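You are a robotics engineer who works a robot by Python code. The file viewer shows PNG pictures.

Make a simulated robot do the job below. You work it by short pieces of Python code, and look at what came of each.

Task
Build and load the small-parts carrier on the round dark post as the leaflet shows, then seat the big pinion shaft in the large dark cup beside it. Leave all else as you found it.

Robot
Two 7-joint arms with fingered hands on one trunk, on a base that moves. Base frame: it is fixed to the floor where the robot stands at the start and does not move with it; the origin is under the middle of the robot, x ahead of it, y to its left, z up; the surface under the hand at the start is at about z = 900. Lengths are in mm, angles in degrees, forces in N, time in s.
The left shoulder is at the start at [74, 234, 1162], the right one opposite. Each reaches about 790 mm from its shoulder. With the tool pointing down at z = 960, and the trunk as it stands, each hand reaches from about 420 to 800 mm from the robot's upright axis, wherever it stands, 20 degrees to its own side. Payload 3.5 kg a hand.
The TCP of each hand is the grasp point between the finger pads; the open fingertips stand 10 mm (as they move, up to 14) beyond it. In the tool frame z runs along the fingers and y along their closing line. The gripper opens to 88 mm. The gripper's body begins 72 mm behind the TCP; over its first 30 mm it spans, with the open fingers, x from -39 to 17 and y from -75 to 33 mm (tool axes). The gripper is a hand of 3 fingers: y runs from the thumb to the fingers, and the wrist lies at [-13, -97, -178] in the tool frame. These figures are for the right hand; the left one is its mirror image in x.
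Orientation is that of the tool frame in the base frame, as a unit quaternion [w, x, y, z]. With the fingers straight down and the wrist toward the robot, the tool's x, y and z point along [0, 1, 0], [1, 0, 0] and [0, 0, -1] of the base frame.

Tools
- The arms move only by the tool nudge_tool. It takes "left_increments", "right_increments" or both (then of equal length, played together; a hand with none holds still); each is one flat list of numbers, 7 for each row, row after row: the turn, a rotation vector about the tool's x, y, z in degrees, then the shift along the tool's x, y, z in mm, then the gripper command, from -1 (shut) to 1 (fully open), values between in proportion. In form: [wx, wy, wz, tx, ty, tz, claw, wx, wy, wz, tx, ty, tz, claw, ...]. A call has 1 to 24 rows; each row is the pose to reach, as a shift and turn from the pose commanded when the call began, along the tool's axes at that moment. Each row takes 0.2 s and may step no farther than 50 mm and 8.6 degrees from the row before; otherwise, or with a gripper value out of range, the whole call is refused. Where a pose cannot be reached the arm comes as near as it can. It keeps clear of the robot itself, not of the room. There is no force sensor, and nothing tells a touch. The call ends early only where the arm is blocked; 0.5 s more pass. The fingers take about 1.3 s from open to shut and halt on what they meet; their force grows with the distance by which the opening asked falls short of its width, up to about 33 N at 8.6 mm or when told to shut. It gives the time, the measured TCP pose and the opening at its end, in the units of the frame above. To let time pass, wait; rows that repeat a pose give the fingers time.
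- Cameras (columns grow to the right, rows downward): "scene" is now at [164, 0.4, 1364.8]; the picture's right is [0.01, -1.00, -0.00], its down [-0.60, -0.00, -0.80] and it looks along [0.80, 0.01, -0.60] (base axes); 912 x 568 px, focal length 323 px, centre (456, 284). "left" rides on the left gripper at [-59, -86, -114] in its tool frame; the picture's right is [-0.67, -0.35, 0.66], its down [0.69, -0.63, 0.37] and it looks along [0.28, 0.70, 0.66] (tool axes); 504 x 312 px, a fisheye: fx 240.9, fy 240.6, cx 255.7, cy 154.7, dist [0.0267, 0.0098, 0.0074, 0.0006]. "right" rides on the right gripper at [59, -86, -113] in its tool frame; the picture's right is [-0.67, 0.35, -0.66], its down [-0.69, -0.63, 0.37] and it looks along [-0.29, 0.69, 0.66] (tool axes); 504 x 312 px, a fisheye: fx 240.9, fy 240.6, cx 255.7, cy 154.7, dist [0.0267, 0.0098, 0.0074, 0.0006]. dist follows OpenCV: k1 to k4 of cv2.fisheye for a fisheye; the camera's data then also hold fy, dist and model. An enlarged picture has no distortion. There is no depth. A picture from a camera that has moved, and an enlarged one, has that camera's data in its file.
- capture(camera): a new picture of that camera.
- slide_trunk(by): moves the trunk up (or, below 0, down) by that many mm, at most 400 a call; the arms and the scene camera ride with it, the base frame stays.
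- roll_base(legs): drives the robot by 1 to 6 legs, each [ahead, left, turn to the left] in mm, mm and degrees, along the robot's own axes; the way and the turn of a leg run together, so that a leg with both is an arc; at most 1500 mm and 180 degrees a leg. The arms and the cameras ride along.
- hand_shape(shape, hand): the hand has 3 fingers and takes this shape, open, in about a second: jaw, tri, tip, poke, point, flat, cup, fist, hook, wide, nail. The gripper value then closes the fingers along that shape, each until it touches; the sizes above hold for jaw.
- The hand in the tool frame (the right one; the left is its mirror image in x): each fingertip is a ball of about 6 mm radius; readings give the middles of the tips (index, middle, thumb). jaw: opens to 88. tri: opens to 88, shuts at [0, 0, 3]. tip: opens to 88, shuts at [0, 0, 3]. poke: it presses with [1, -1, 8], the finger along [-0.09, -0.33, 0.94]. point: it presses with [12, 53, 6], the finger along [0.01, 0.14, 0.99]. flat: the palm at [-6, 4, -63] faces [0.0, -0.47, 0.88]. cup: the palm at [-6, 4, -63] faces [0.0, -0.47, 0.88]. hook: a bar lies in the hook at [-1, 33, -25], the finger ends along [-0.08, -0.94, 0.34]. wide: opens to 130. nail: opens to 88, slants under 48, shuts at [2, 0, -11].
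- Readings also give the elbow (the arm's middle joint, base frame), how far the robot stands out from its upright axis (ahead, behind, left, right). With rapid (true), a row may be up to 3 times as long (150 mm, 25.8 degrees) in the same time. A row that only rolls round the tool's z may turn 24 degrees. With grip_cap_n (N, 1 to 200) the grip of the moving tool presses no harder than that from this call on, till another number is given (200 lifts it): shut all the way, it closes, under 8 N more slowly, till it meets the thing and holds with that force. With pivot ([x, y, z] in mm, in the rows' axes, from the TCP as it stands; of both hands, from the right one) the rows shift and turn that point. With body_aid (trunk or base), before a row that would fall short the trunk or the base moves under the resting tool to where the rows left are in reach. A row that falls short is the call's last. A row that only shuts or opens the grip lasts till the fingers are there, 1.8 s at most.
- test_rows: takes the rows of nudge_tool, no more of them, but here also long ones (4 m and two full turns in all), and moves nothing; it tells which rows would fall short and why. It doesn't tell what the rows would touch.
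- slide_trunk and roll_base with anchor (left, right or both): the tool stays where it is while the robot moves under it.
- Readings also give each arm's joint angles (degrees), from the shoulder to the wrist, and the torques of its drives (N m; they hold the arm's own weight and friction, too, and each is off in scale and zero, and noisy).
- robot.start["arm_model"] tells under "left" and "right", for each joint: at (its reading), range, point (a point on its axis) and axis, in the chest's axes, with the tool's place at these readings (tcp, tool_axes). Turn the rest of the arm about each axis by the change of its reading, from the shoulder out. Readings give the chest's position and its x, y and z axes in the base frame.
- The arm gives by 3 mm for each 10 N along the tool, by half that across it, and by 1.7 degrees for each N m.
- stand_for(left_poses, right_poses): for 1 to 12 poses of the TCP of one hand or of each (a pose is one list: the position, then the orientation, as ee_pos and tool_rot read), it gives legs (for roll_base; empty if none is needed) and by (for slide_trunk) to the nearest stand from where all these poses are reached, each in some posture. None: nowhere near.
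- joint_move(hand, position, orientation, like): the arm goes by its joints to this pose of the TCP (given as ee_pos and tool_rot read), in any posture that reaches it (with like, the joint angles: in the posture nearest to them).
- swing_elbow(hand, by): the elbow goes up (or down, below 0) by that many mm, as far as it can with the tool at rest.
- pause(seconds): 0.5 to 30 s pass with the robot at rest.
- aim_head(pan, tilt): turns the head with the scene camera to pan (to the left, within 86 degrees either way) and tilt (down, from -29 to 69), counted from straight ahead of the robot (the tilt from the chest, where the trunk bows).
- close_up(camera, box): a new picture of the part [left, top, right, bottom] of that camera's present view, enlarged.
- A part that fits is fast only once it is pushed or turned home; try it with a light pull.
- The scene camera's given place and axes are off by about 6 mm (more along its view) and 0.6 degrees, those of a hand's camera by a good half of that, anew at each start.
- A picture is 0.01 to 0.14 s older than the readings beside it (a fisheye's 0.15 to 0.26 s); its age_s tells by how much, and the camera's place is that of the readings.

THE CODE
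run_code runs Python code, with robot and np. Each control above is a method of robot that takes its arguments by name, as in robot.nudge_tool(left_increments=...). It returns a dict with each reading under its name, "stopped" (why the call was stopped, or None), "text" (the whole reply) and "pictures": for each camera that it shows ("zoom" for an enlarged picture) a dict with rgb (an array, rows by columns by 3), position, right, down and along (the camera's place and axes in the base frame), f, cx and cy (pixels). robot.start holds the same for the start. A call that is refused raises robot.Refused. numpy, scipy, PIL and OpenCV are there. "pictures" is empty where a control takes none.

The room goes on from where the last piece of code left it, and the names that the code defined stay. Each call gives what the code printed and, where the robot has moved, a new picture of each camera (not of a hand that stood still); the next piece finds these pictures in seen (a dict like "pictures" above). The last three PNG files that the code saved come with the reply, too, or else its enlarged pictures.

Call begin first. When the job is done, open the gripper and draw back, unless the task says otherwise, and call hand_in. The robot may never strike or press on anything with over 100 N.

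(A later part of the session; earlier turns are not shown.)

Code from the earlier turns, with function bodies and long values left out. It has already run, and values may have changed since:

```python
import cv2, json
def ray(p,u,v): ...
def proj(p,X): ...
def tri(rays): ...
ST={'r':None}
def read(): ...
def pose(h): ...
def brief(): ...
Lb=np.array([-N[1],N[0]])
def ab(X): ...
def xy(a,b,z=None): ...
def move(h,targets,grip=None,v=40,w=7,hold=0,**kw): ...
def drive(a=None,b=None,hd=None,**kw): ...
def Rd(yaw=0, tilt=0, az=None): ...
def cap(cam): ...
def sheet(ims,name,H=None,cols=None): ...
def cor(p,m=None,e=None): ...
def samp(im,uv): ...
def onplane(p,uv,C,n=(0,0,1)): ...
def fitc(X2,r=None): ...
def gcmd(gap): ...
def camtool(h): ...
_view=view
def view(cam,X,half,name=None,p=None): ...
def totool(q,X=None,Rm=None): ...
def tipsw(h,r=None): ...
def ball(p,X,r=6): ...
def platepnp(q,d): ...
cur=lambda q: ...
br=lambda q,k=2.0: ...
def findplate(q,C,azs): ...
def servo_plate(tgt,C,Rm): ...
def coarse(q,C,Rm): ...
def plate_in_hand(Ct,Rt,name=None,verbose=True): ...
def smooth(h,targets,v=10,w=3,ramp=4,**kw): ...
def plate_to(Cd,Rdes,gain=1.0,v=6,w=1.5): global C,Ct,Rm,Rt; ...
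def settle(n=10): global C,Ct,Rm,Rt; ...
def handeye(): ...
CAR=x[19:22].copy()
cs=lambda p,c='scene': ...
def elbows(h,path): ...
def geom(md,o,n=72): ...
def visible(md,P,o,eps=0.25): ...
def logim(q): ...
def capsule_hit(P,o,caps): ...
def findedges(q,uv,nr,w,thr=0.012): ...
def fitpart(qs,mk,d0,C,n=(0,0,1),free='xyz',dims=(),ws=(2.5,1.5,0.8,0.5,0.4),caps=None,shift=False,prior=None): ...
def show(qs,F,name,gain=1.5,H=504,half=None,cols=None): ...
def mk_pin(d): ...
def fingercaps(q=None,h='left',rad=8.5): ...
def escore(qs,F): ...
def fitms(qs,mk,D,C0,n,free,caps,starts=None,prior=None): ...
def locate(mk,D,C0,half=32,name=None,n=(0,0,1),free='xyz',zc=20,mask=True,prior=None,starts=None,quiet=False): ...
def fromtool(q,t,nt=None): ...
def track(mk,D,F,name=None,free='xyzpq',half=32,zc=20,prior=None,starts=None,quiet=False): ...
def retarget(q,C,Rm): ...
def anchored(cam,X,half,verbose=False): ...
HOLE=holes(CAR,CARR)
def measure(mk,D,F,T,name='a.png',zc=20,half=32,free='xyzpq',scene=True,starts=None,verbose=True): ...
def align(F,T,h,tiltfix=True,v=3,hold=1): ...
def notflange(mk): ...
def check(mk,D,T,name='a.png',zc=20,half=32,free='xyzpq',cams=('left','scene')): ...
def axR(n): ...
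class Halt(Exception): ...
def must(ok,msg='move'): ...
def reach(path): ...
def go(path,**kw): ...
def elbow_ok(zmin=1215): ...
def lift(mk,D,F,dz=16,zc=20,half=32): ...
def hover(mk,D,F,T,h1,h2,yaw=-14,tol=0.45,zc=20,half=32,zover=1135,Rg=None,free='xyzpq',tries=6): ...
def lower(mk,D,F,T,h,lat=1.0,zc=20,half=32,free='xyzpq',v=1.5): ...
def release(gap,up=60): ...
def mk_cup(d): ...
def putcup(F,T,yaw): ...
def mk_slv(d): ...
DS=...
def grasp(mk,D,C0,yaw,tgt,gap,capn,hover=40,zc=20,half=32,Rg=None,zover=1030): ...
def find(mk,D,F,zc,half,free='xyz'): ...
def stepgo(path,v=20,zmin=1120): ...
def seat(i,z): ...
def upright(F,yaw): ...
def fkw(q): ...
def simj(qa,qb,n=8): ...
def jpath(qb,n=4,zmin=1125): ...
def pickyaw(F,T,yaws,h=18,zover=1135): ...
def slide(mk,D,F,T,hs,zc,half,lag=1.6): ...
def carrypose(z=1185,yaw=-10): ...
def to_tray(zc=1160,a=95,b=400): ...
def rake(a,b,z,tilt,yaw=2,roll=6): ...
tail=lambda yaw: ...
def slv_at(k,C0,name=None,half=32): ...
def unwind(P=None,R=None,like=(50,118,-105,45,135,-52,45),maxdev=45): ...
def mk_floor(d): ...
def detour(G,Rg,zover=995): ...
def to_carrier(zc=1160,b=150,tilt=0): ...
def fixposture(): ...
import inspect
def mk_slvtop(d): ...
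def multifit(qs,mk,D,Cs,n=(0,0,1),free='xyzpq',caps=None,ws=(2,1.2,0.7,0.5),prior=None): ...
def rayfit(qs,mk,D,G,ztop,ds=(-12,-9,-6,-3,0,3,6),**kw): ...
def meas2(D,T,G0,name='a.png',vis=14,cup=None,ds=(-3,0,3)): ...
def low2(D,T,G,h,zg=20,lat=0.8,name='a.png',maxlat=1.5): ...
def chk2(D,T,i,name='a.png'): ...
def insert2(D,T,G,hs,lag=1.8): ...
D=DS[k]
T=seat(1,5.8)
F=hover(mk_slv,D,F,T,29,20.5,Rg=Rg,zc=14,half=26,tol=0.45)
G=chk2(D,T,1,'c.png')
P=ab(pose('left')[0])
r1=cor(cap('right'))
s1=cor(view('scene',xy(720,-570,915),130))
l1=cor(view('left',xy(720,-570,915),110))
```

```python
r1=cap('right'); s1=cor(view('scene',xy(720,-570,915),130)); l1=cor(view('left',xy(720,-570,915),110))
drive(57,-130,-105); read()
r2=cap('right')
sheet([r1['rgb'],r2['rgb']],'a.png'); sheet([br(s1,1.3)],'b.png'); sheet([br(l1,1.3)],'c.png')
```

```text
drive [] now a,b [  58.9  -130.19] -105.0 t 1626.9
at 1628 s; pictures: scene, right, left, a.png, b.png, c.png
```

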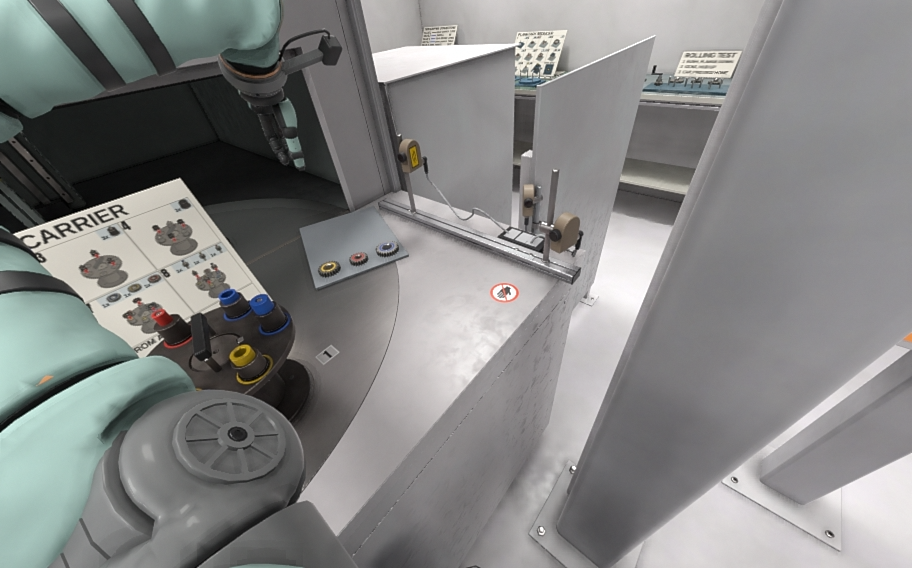

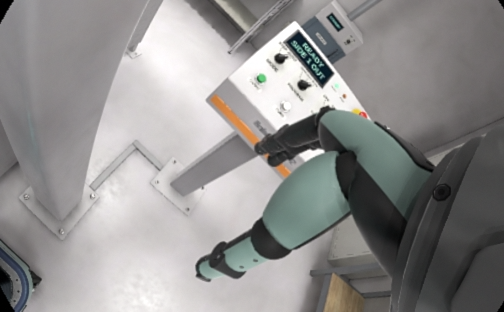

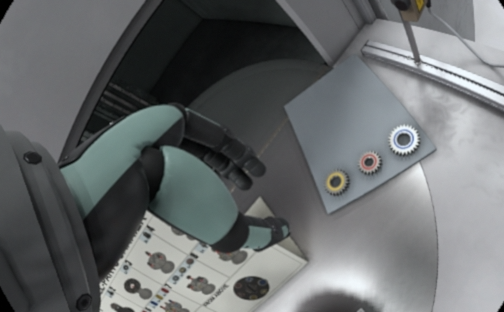

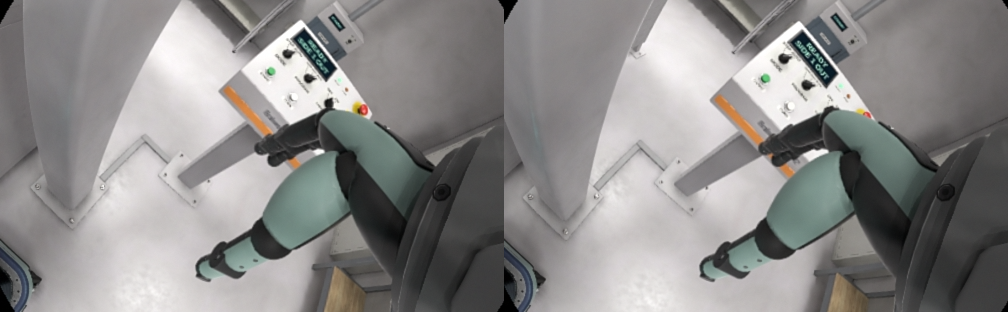

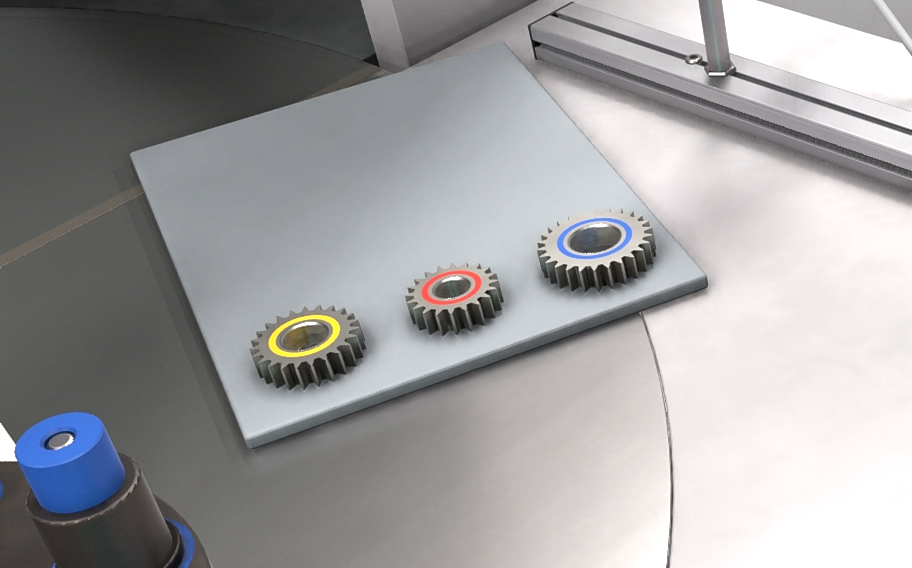

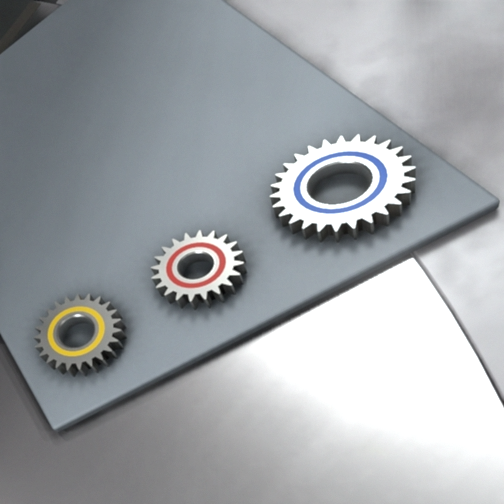

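```python
for n_,(u1,u2) in dict(green=((270.5,71),(261,78)),corner=((219,92),(206,100)),top=((301,19),(295,21))).items():
    X,e=tri([ray(r1,*u1),ray(r2,*u2)]); print(n_,ab(X).round(),np.round(e,1))
print(ab(pose('right')[0]))
```

```text
green [ -226. -1088.   962.] [0.7 0.7]
corner [ -168. -1039.   805.] [2.2 2.2]
top [ -167. -1230.  1096.] [0.3 0.3]
[-243.06 -605.54 1181.7 ]
at 1628 s; pictures: none, as the robot has not moved
```

```python
drive(57,-210,-105); robot.aim_head(pan=48,tilt=38); read()
GP={'Y':xy(747.9,-505.1,921),'R':xy(719.8,-568.8,921),'B':xy(692.7,-634.4,921)}
ZG={k:[] for k in GP}
stepgo([(xy(690,-545,1100),Rd(-10)),(xy(735,-500,985),Rd(-10))],v=25); read()
for k_ in GP:
    ZG[k_]+= [cor(view('left',GP[k_],38)),cor(view('scene',GP[k_],38))]
sheet([br(ZG[k_][0],1.3) for k_ in GP],'a.png',cols=3); sheet([br(ZG[k_][1],1.3) for k_ in GP],'b.png',cols=2)
```

```text
drive [] now a,b [  57.75 -208.56] -104.7 t 1632.2
[ 689. -546. 1098.] elbow [ 545. -231. 1304.] [54.1, 131.2, -54.3, 104.9, 110.4, -88.2, 108.9]
[ 734. -502.  984.] elbow [ 552. -229. 1296.] [52.2, 131.0, -76.9, 107.5, 90.8, -60.2, 107.3]
at 1646 s; pictures: scene, right, left, a.png, b.png
```

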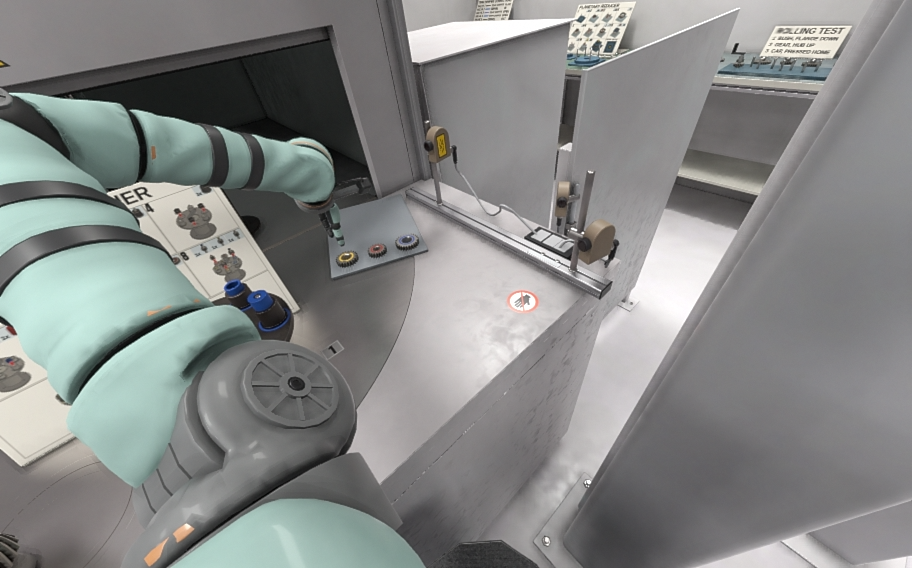

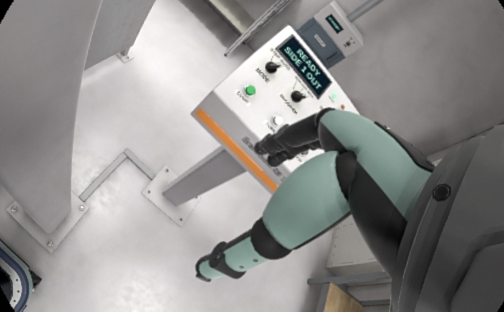

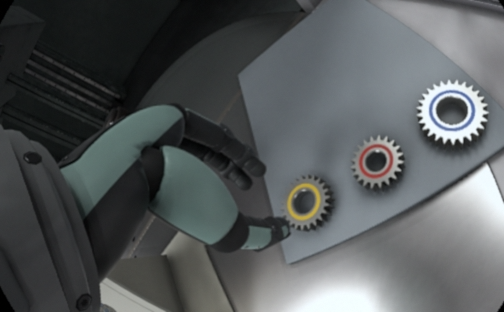

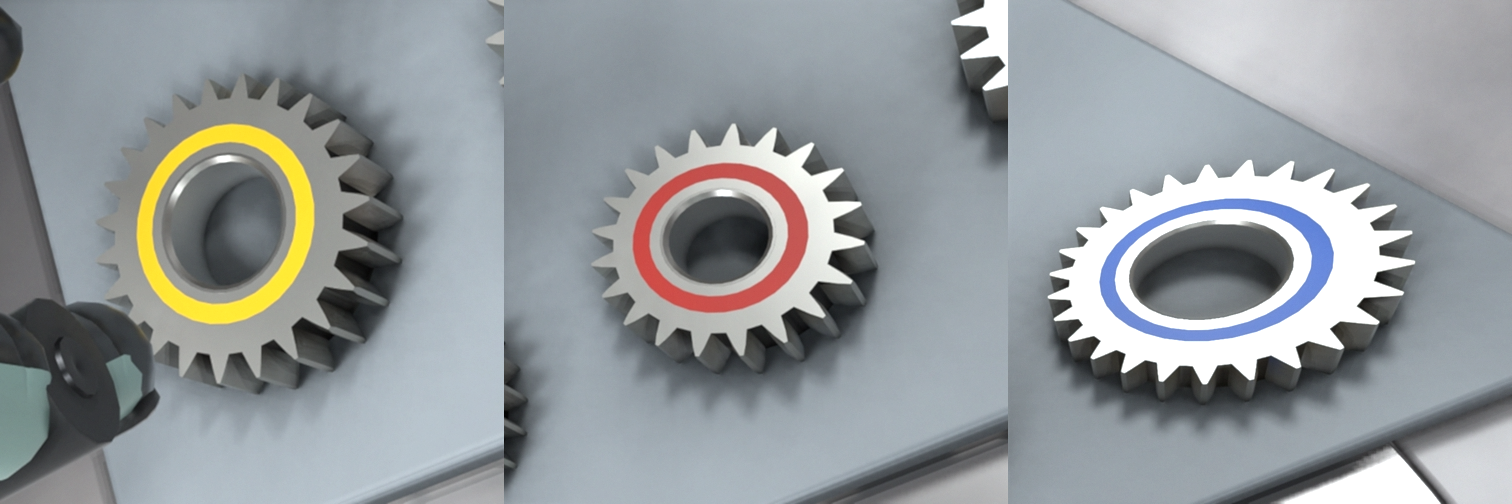

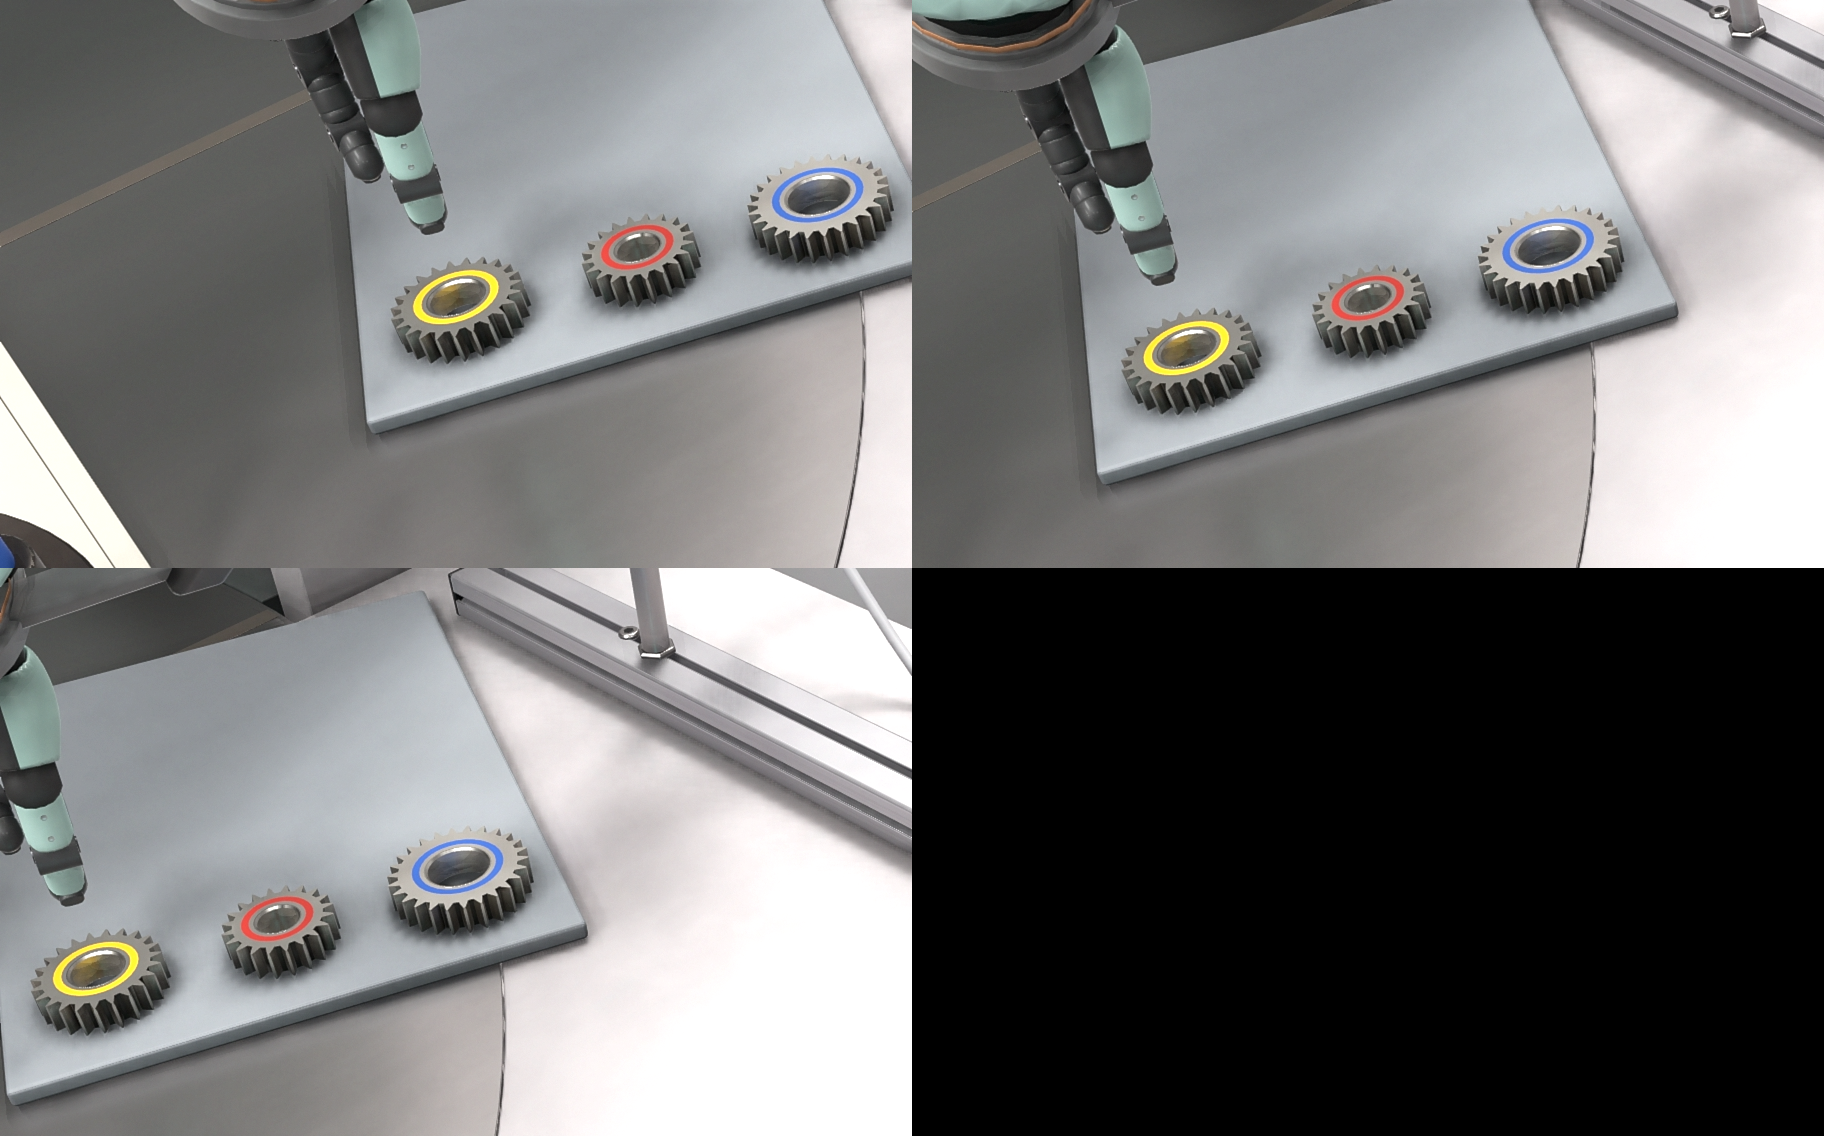

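```python
for pos in [(715,-570,985),(690,-650,985)]:
    stepgo([(xy(*pos),Rd(-10))],v=25); move('left',pose('left'),hold=1); read()
    for k_ in GP: ZG[k_].append(cor(view('left',GP[k_],38)))
def mk_ring(d): return dict(solid=[],circ=[(d['r1'],0),(d['r2'],0)],sil=[])
DG={}; 
for k_,ri,sel in (('Y',10,[0,1]),('R',8,[0,1,2]),('B',12,[0,1,2,3])):
    qs=[ZG[k_][i] for i in sel]
    # first guess of the ring from its colour
    q=qs[0] if k_!='B' else qs[2]; im=q['rgb'].astype(float)
    m={'Y':np.minimum(im[...,0],im[...,1])-im[...,2],'R':im[...,0]-np.maximum(im[...,1],im[...,2]),'B':im[...,2]-im[...,0]}[k_]>55
    vv,uu=np.nonzero(m); X=onplane(q,np.c_[uu,vv][::7].astype(float),GP[k_],np.array([0,0,1.])); X=X[np.linalg.norm((X-GP[k_])[:,:2],axis=1)<26]
    x,e=fitc(X[:,:2]-GP[k_][:2],ri+4); c=GP[k_]+[x[0],x[1],0]; rr=np.linalg.norm((X-c)[:,:2],axis=1); print(k_,ab(c),np.percentile(rr,[1,99]))
    d0=dict(r1=np.percentile(rr,1),r2=np.percentile(rr,99))
    G=fitpart(qs,mk_ring,d0,c,free='xyz',dims=['r1','r2'],shift=True,ws=(1.5,1.2,0.8,0.5,0.4)); print(ab(G['C']),G['d'],G['inl'],G['med'],G['sh'].round(1).tolist())
    DG[k_]=G['d']; GP[k_]=G['C']; show(qs,G,{'Y':'a.png','R':'b.png','B':'c.png'}[k_],half=170,H=400)
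```

```text
[ 714. -570.  988.] elbow [ 572. -275. 1264.] [52.4, 120.1, -66.7, 101.6, 93.9, -74.3, 112.9]
[ 692. -650.  986.] elbow [ 584. -334. 1217.] [56.9, 104.4, -59.0, 91.4, 94.2, -91.1, 118.2]
Y [ 750.16 -504.35  921.  ] [12.9  15.99]
[ 750.68 -504.04  920.27] {'r1': np.float64(12.949379640495827), 'r2': np.float64(16.03707432080721)} [(143, 143), (143, 143)] 0.041373789564542934 [[-0.1, -0.1, -0.0], [0.1, 0.1, 0.0]]
R [ 722.1  -567.62  921.  ] [11.05 13.88]
[ 721.15 -566.91  921.58] {'r1': np.float64(11.00499162263425), 'r2': np.float64(13.830957330711485)} [(124, 124), (124, 124), (124, 124)] 0.020555616113378042 [[0.5, -0.8, -0.1], [-0.1, 0.0, -0.2], [-0.3, 0.4, 0.3]]
B [ 693.98 -632.42  921.  ] [15.02 17.93]
[ 693.92 -632.74  921.29] {'r1': np.float64(15.005945295024134), 'r2': np.float64(17.845198804811897)} [(164, 164), (164, 164), (164, 164), (141, 164)] 0.022090986686244832 [[0.6, -0.9, -0.2], [-0.1, -0.2, 0.1], [0.1, 0.4, -0.1], [-1.0, 0.2, 1.7]]
at 1661 s; pictures: scene, left, a.png, b.png, c.png
```

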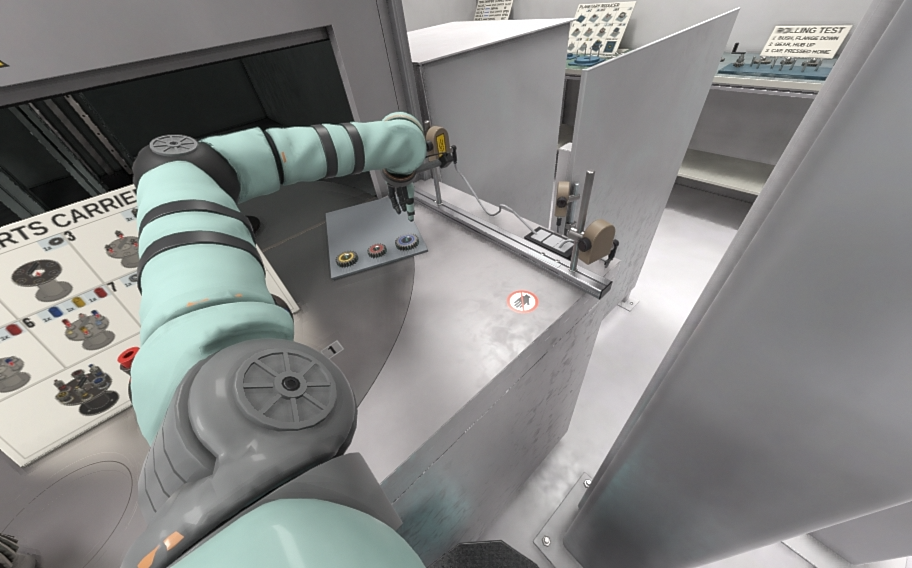

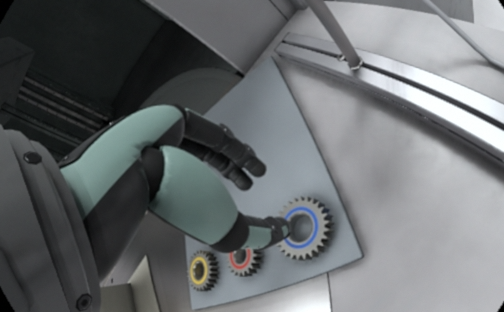

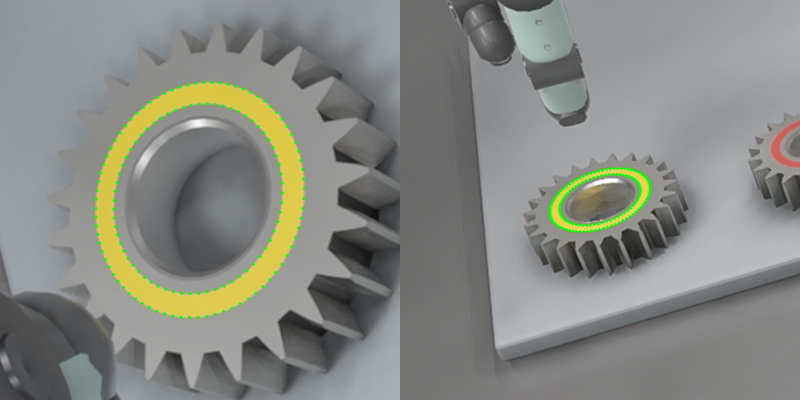

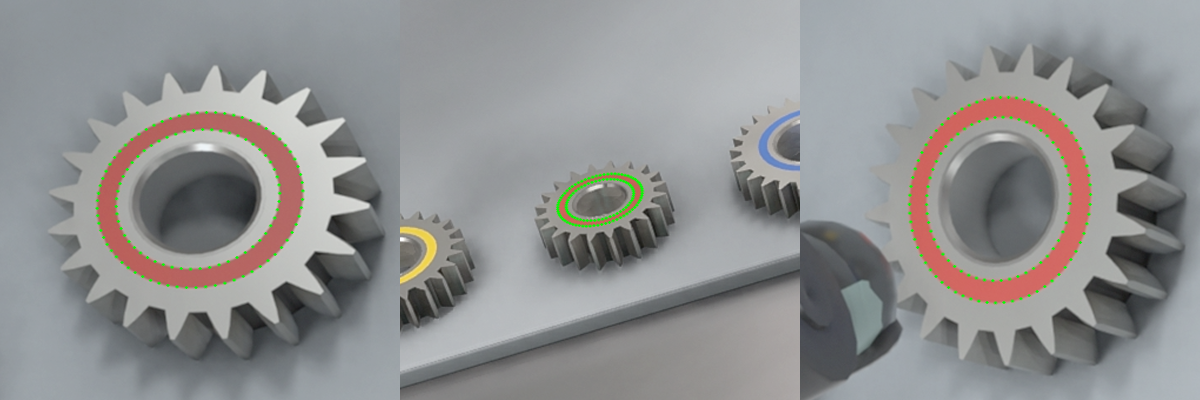

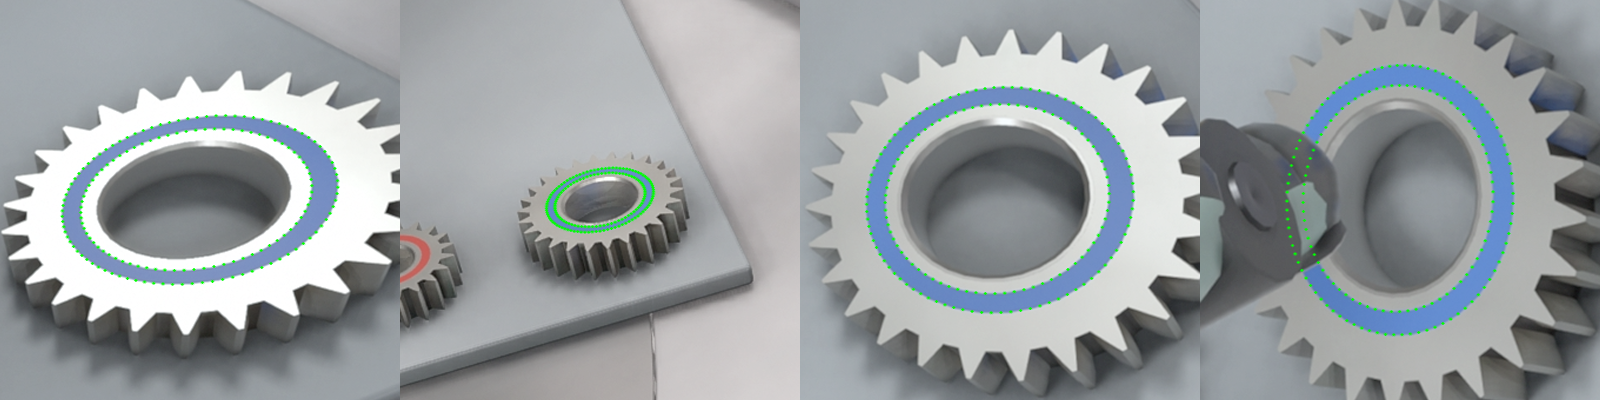

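```python
for k_,ri in (('Y',10),('R',8),('B',12)): DG[k_]=dict(r1=ri+3.02,r2=ri+5.9,ri=ri+0.0,c=1.0,hb=13.0,rt={'Y':24,'R':21,'B':27}[k_])
def mk_gearfull(d):
    return dict(solid=[(d['ri'],d['rt']-4,-d['hb'],-d['c']),(d['ri']+d['c'],d['rt']-4,-d['hb'],0.05)],circ=[(d['r1'],0),(d['r2'],0),(d['ri']+d['c'],0),(d['ri'],-d['c']),(d['ri'],-d['hb']+d['c'])],sil=[])
ims=[]
def teeth(q,C,n,rt):
    # phase and count of the teeth from the brightness on a circle through the teeth's top faces
    t=np.linspace(0,2*np.pi,720,endpoint=False); Rm=axR(np.array(n,float)); out=[]
    g=cv2.cvtColor(q['rgb'],cv2.COLOR_RGB2GRAY).astype(np.float32)
    v=samp(g,proj(q,C+(np.c_[np.cos(t),np.sin(t),0*t]*(rt-3))@Rm.T)); v=np.nan_to_num(v-np.nanmean(v))
    sp=np.fft.rfft(v); N=12+int(np.argmax(np.abs(sp[12:34]))); return N,-np.angle(sp[N])/N
for k_,j in (('Y',0),('R',2),('B',2)):
    q=ZG[k_][j]; G=fitpart([q],mk_ring,DG[k_],GP[k_],free='xyz',ws=(1.5,0.8,0.5)); C=G['C']
    G=fitpart([q],mk_gearfull,DG[k_],C,free='',dims=['ri','c','hb'],ws=(1.5,0.8,0.5,0.4)); print(k_,ab(C),{a:round(float(b),2) for a,b in G['d'].items()},G['inl'])
    N,ph=teeth(q,C,(0,0,1),DG[k_]['rt']); print(N,np.degrees(ph))
    t=ph+np.arange(N)*2*np.pi/N; tp=np.c_[np.cos(t),np.sin(t),0*t]*DG[k_]['rt']
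    G['uv'][0]=np.vstack([G['uv'][0],proj(q,C+tp),proj(q,C+tp-[0,0,12]),proj(q,C+tp-[0,0,14])]); show([q],G,{'Y':'a.png','R':'b.png','B':'c.png'}[k_],H=800,half=200)
```

```text
Y [ 750.19 -504.32  920.93] {'r1': 13.02, 'r2': 15.9, 'ri': 10.05, 'c': 1.18, 'hb': 12.4, 'rt': 24.0} [(258, 271)]
23 -5.2144594
Traceback (most recent call last):
  File "code146", line 14, in <module>
    G=fitpart([q],mk_gearfull,DG[k_],C,free='',dims=['ri','c','hb'],ws=(1.5,0.8,0.5,0.4)); print(k_,ab(C),{a:round(float(b),2) for a,b in G['d'].items()},G['inl'])
                                                                                                    ~~^^^
  File "code13", line 3, in ab
    def ab(X): X=np.array(X,float); return np.r_[X[:2]@N,X[:2]@Lb,X[2:]]
                                                 ~~~~~^~
ValueError: matmul: Input operand 1 does not have enough dimensions (has 0, gufunc core with signature (n?,k),(k,m?)->(n?,m?) requires 1)
at 1661 s; pictures: a.png
```

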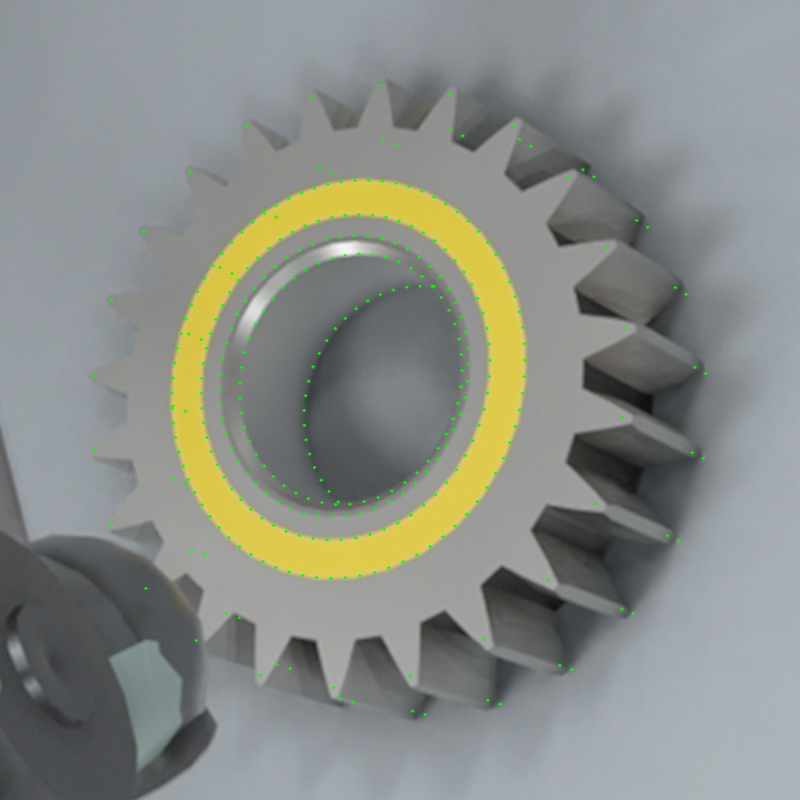

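```python
N=np.array([Lb[1],-Lb[0]]); print(N,Lb,ab(CAR),ab(xy(100,200,3)))
DG['Y'].update(rt=24.5,hb=12.2,c=1.18,ri=10.05)
for k_,j in (('R',2),('B',2)):
    DG[k_].update(hb=12.2,c=1.18)
    q=ZG[k_][j]; G=fitpart([q],mk_ring,DG[k_],GP[k_],free='xyz',ws=(1.5,0.8,0.5)); C=G['C']
    G=fitpart([q],mk_gearfull,DG[k_],C,free='',dims=['ri','c','hb'],ws=(1.0,0.6,0.4)); print(k_,ab(C),{a:round(float(b),2) for a,b in G['d'].items()},G['inl'])
    nt_,ph=teeth(q,C,(0,0,1),DG[k_]['rt']); print(nt_,np.degrees(ph))
    t=ph+np.arange(nt_)*2*np.pi/nt_; tp=np.c_[np.cos(t),np.sin(t),0*t]*DG[k_]['rt']
    G['uv'][0]=np.vstack([G['uv'][0],proj(q,C+tp),proj(q,C+tp-[0,0,12])]); show([q],G,{'Y':'a.png','R':'b.png','B':'c.png'}[k_],H=700,half=200)
print([ab(h).round(1) for h in HOLE])
```

```text
[ 0.97 -0.26] [0.26 0.97] [ 556.18 -249.05 1033.32] [100. 200.   3.]
R [ 721.16 -566.41  921.21] {'r1': 11.02, 'r2': 13.9, 'ri': 8.07, 'c': 1.18, 'hb': 12.3, 'rt': 21.0} [(214, 226)]
20 -1.7488052
B [ 694.07 -632.38  920.8 ] {'r1': 15.02, 'r2': 17.9, 'ri': 11.92, 'c': 0.8, 'hb': 11.03, 'rt': 27.0} [(313, 321)]
26 -3.8222296
[array([ 537.6, -322.8, 1033.3]), array([ 610.7, -302. , 1033.3]), array([ 629.3, -228.3, 1033.3]), array([ 574.7, -175.4, 1033.3]), array([ 501.6, -196.1, 1033.3]), array([ 483.1, -269.8, 1033.3])]
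at 1661 s; pictures: b.png, c.png
```

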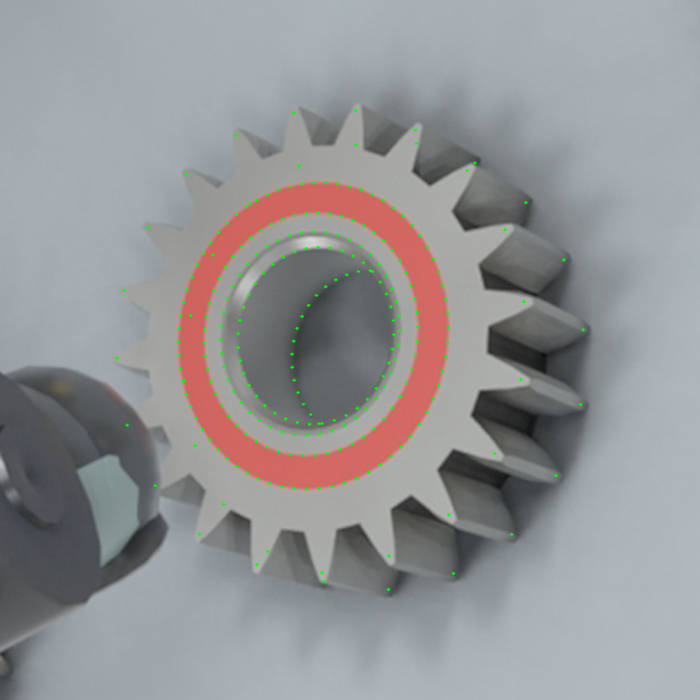

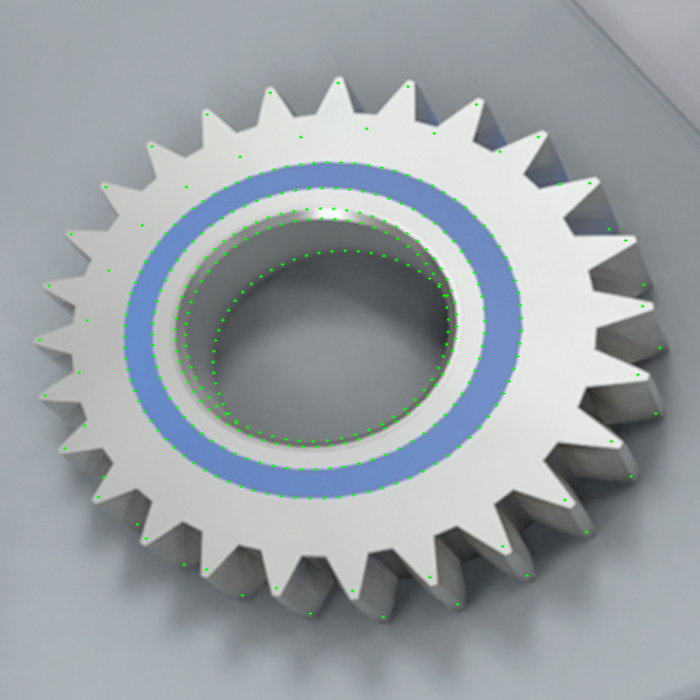

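```python
DG['R'].update(rt=21.6,ri=8.07,hb=12.2); DG['B'].update(rt=27.7,ri=12.05,hb=12.2)
def mk_gear(d):
    hb=d['hb']; return dict(solid=[(d['ri']+d['c'],d['rt']-4,0,hb)],circ=[(d['r1'],hb),(d['r2'],hb)],sil=[])
GZ=908.8; GC={k_:np.r_[GP[k_][:2],GZ] for k_ in GP}
k='B'; D=DG[k]
F=grasp(mk_gear,D,GC[k],-14,(1.5,-0.7,11.5),2*D['rt']+13,8,zc=12,half=34,zover=975,hover=40); print(ST['r']['left_joint angles'],ST['r']['left_fingertips'])
F=lift(mk_gear,D,F,zc=12,half=34); print(ST['r']['left_fingertips'])
sheet([br(view('scene',pose('left')[0],40),1.3)],'c.png')
```

```text
part [ 694.16 -633.57  908.8 ] n [0. 0.] in tool [ 2.14 -1.28 50.55] [-0.15 -0.08] med 0.08 sc 0.198 [(164, 164)]
part [ 693.14 -632.99  909.68] n [ 0.01 -0.04] in tool [ 0.59 -0.88 23.08] [-0.15 -0.08] med 0.02 sc 0.199 [(164, 164)] gap 67.9
part [ 693.55 -631.94  908.79] n [ 0.11 -0.08] in tool [ 2.02 -1.63 11.24] [-0.15 -0.08] med 0.02 sc 0.199 [(137, 137)] gap 67.9
part [ 693.88 -633.02  910.5 ] n [ 0.05 -0.02] in tool [ 1.35 -0.52 11.58] [-0.15 -0.08] med 0.02 sc 0.199 [(145, 145)] gap 67.9
part [ 693.82 -632.91  910.37] n [-0.01 -0.06] in tool [ 1.46 -0.74 11.48] [-0.2  -0.07] med 0.02 sc 0.198 [(141, 143)] gap 48.1
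[49.2, 104.2, -62.7, 94.1, 85.2, -76.5, 117.7] [[-4.9, 28.8, 2.7], [10.1, 29.0, 2.8], [-0.1, -32.7, 1.3]]
part [ 691.65 -631.83  925.18] n [0.62 0.41] in tool [ 1.72 -0.56 11.76] [0.43 0.27] med 0.02 sc 0.198 [(140, 142)] gap 47.7
[[-4.9, 28.8, 2.7], [10.0, 29.6, 3.3], [-0.1, -32.7, 1.3]]
at 1686 s; pictures: scene, left, a.png, b.png, c.png
```

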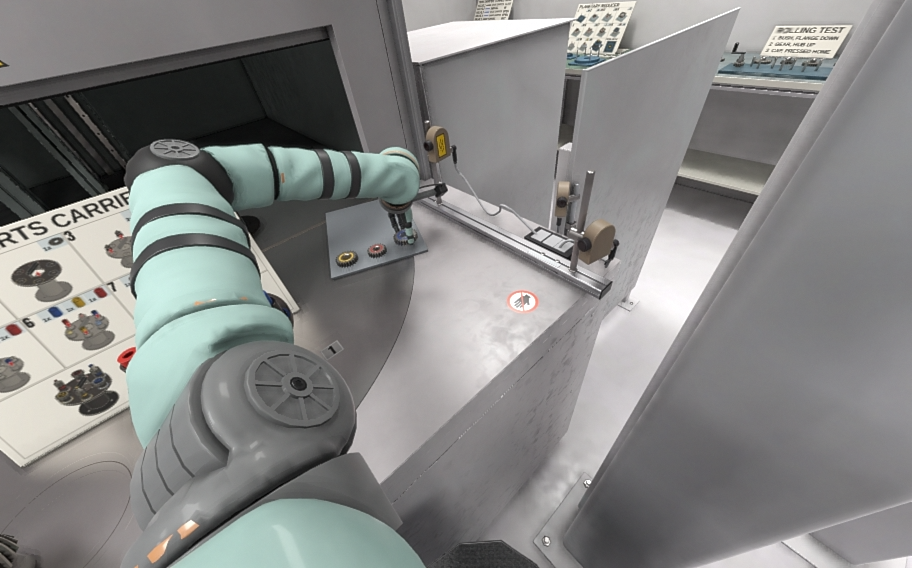

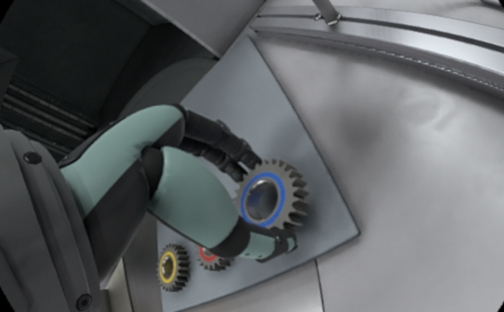

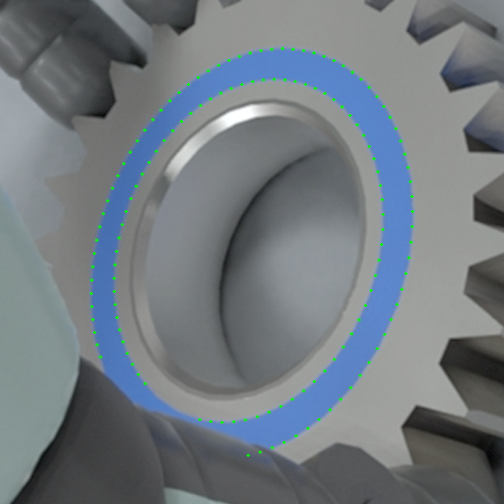

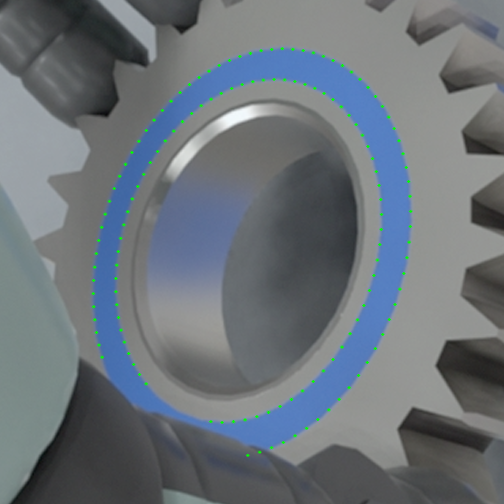

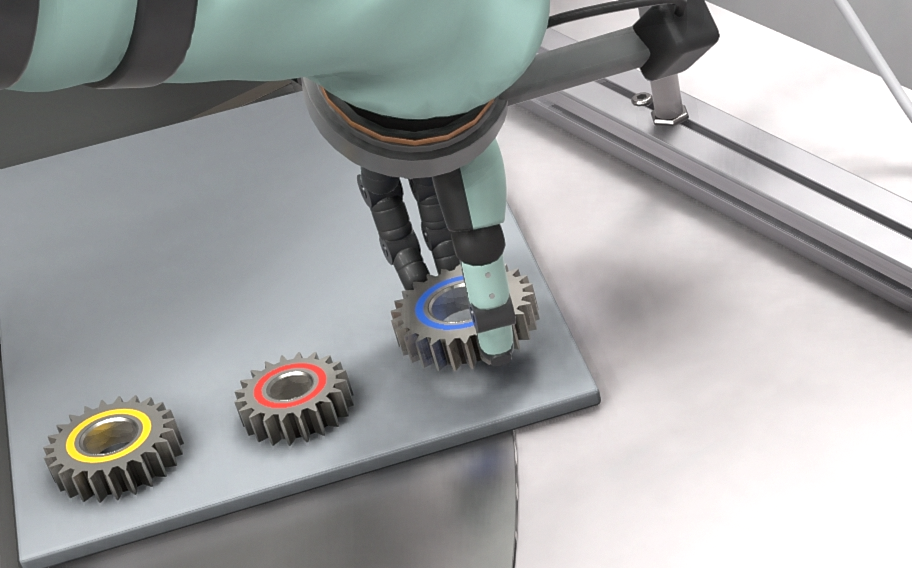

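```python
def from_gears(b=150):
    P=ab(pose('left')[0]); stepgo([(xy(P[0],P[1],1000),None),(xy(660,-555,1120),Rd(-10)),carrypose(1185)],v=22); 
    drive(62,b,-105); robot.aim_head(pan=50,tilt=32); read(); fixposture()
def sleeve_seat(key,i,z,Rg,F,back=(25,25,75),name='c.png',vis=14):
    T=seat(i,z); top=z+DS[key]['hb']; G_=seat(i,top)+xy(*back)-Rg@F['t']
    go([(np.r_[G_[:2],max(G_[2],min(pose('left')[0][2],1190))],Rg),(G_,Rg)],v=20,hold=1); elbow_ok(1200); read()
    qs=[anchored(c,seat(i,top-5),26) for c in ('left','scene')]
    G=fitpart(qs,mk_slvtop,dict(DS[key],vis=vis),T,free='xyz',ws=(1.5,1,0.7,0.5),caps=fingercaps(qs[0]))
    H=fitpart(qs[:1],mk_slvtop,dict(DS[key],vis=vis),T,free='xy',ws=(1.5,1,0.7,0.5),caps=fingercaps(qs[0]))
    print('sleeve at',ab(G['C']-T),G['inl'],'hand only',ab(H['C']-T)); show(qs,G,name)
    must(G['inl'][0][0]>0.55*G['inl'][0][1] and np.linalg.norm(G['C']-T)<1.8,'sleeve fit')
    return np.r_[G['C'][:2],T[2]]
from_gears(); F=track(mk_gear,D,F,zc=12,half=34)
Rg=pickyaw(F,seat(0,29.8),(8,0,-10),h=20)
T=sleeve_seat('shortB',0,29.8,Rg,F,back=(20,20,55))
```

```text
[ 695. -633. 1000.] elbow [ 584. -313. 1232.] [54.2, 109.6, -57.6, 94.5, 95.1, -85.9, 112.8]
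[ 658. -555. 1120.] elbow [ 556. -236. 1289.] [64.3, 127.5, -53.6, 107.6, 114.4, -103.2, 117.4]
[ 631. -545. 1184.] elbow [ 547. -232. 1295.] [62.7, 128.3, -40.1, 106.1, 126.7, -119.4, 122.7]
drive [] now a,b [ 65.03 150.25] -105.4 t 1697.0
part [ 634.64 -185.06 1171.72] n [0.83 3.04] in tool [ 0.65 -0.75 11.71] [3.4  0.56] med 0.02 sc 0.199 [(144, 147)] gap 46.8
yaw 8
sleeve at [ 0.02 -0.   -0.05] [(162, 193), (163, 187)] hand only [0.05 0.03 0.  ]
at 1709 s; pictures: scene, right, left, c.png
```

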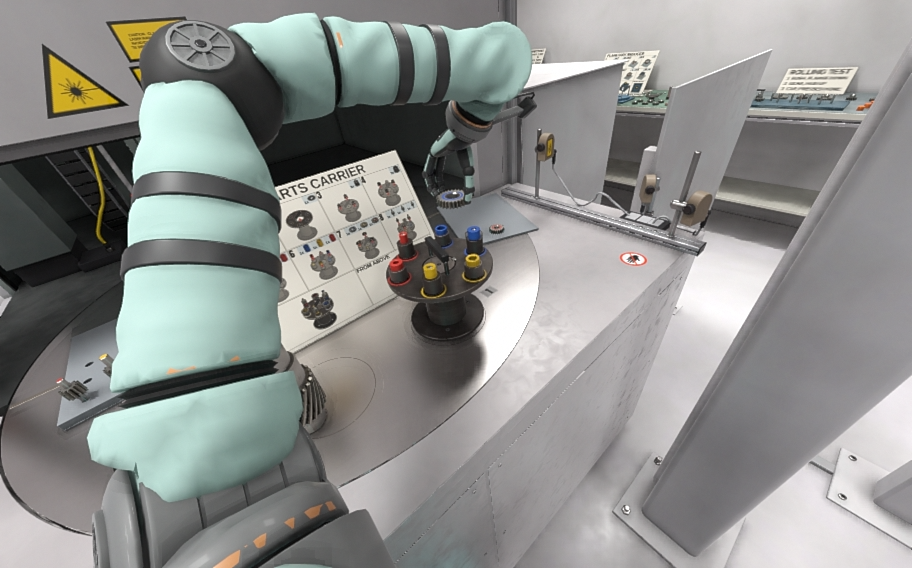

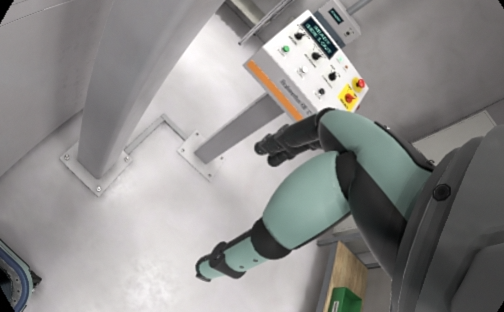

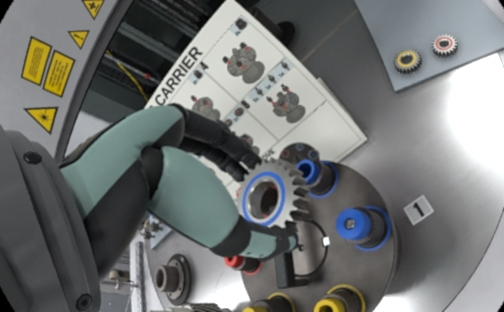

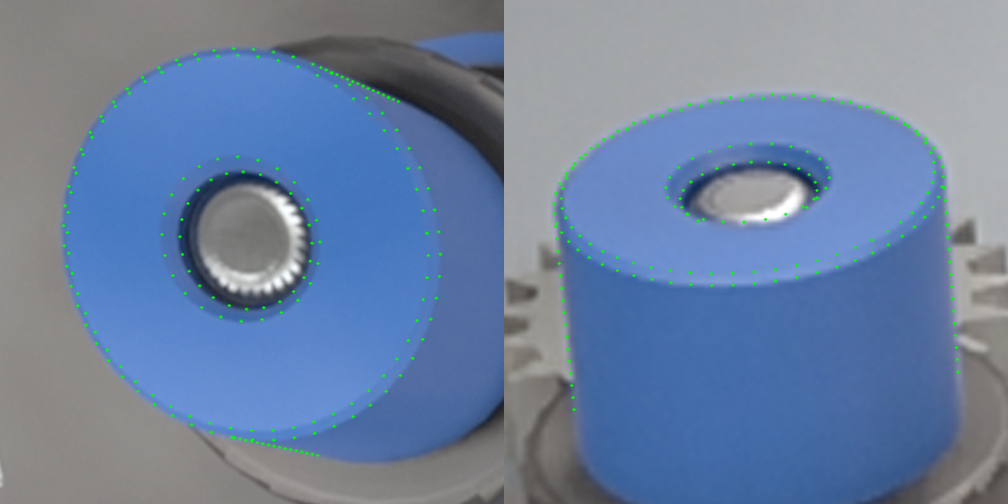

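```python
F=track(mk_gear,D,F,zc=12,half=34); Rg=upright(F,8)
F=hover(mk_gear,D,F,T,28,19.5,Rg=Rg,zc=10,half=34,tol=0.45,zover=1110); print(ST['r']['left_joint angles'])
sheet([br(F['qs'][1],1.3)],'b.png')
```

```text
part [ 557.91 -299.27 1132.98] n [-0.92 -0.13] in tool [ 0.52 -0.51 12.14] [ 3.31 -0.18] med 0.02 sc 0.200 [(146, 147)] gap 47.7
 hand only: off [-0.31 -0.7  28.48] n [0.1 0.3] [(147, 148)]
 off [-0.41 -0.75 28.51] n [0.08 0.24] in tool [ 0.65 -0.57 12.21] [ 3.47 -0.27] med 0.05 [(145, 147), (164, 164)] gap 47.1
 hand only: off [ 0.55 -0.48 19.12] n [0.06 0.33] [(146, 148)]
 off [ 0.53 -0.45 19.06] n [0.04 0.24] in tool [ 0.69 -0.52 12.29] [ 3.44 -0.28] med 0.05 [(147, 148), (164, 164)] gap 47.1
 hand only: off [ 0.59 -0.47 19.05] n [0.06 0.32] [(147, 148)]
 off [ 0.53 -0.48 19.05] n [0.06 0.27] in tool [ 0.66 -0.55 12.25] [ 3.48 -0.27] med 0.04 [(147, 148), (164, 164)] gap 47.1
 hand only: off [ 0.02  0.22 19.93] n [0.02 0.36] [(147, 148)]
 off [ 0.04 -0.11 19.94] n [-0.33  1.6 ] in tool [ 0.42 -0.39 12.31] [ 4.82 -0.46] med 0.06 [(134, 150), (164, 164)] gap 47.1
 hand only: off [-0.39  0.57 19.73] n [-0.75  0.87] [(146, 146)]
 off [-0.35  0.98 19.28] n [-0.23 -0.09] in tool [ 0.87 -0.1  12.84] [ 3.19 -0.59] med 0.08 [(133, 146), (164, 164)] gap 46.7
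 hand only: off [ 0.29  0.14 19.4 ] n [-0.19  1.32] [(143, 144)]
 off [ 0.23  0.13 19.39] n [-0.24  1.25] in tool [ 0.75 -0.45 12.69] [ 4.5  -0.43] med 0.05 [(143, 143), (164, 164)] gap 48.3
[-35.1, 143.1, 34.7, 82.6, 138.6, -113.8, 150.3]
at 1749 s; pictures: scene, left, a.png, b.png
```

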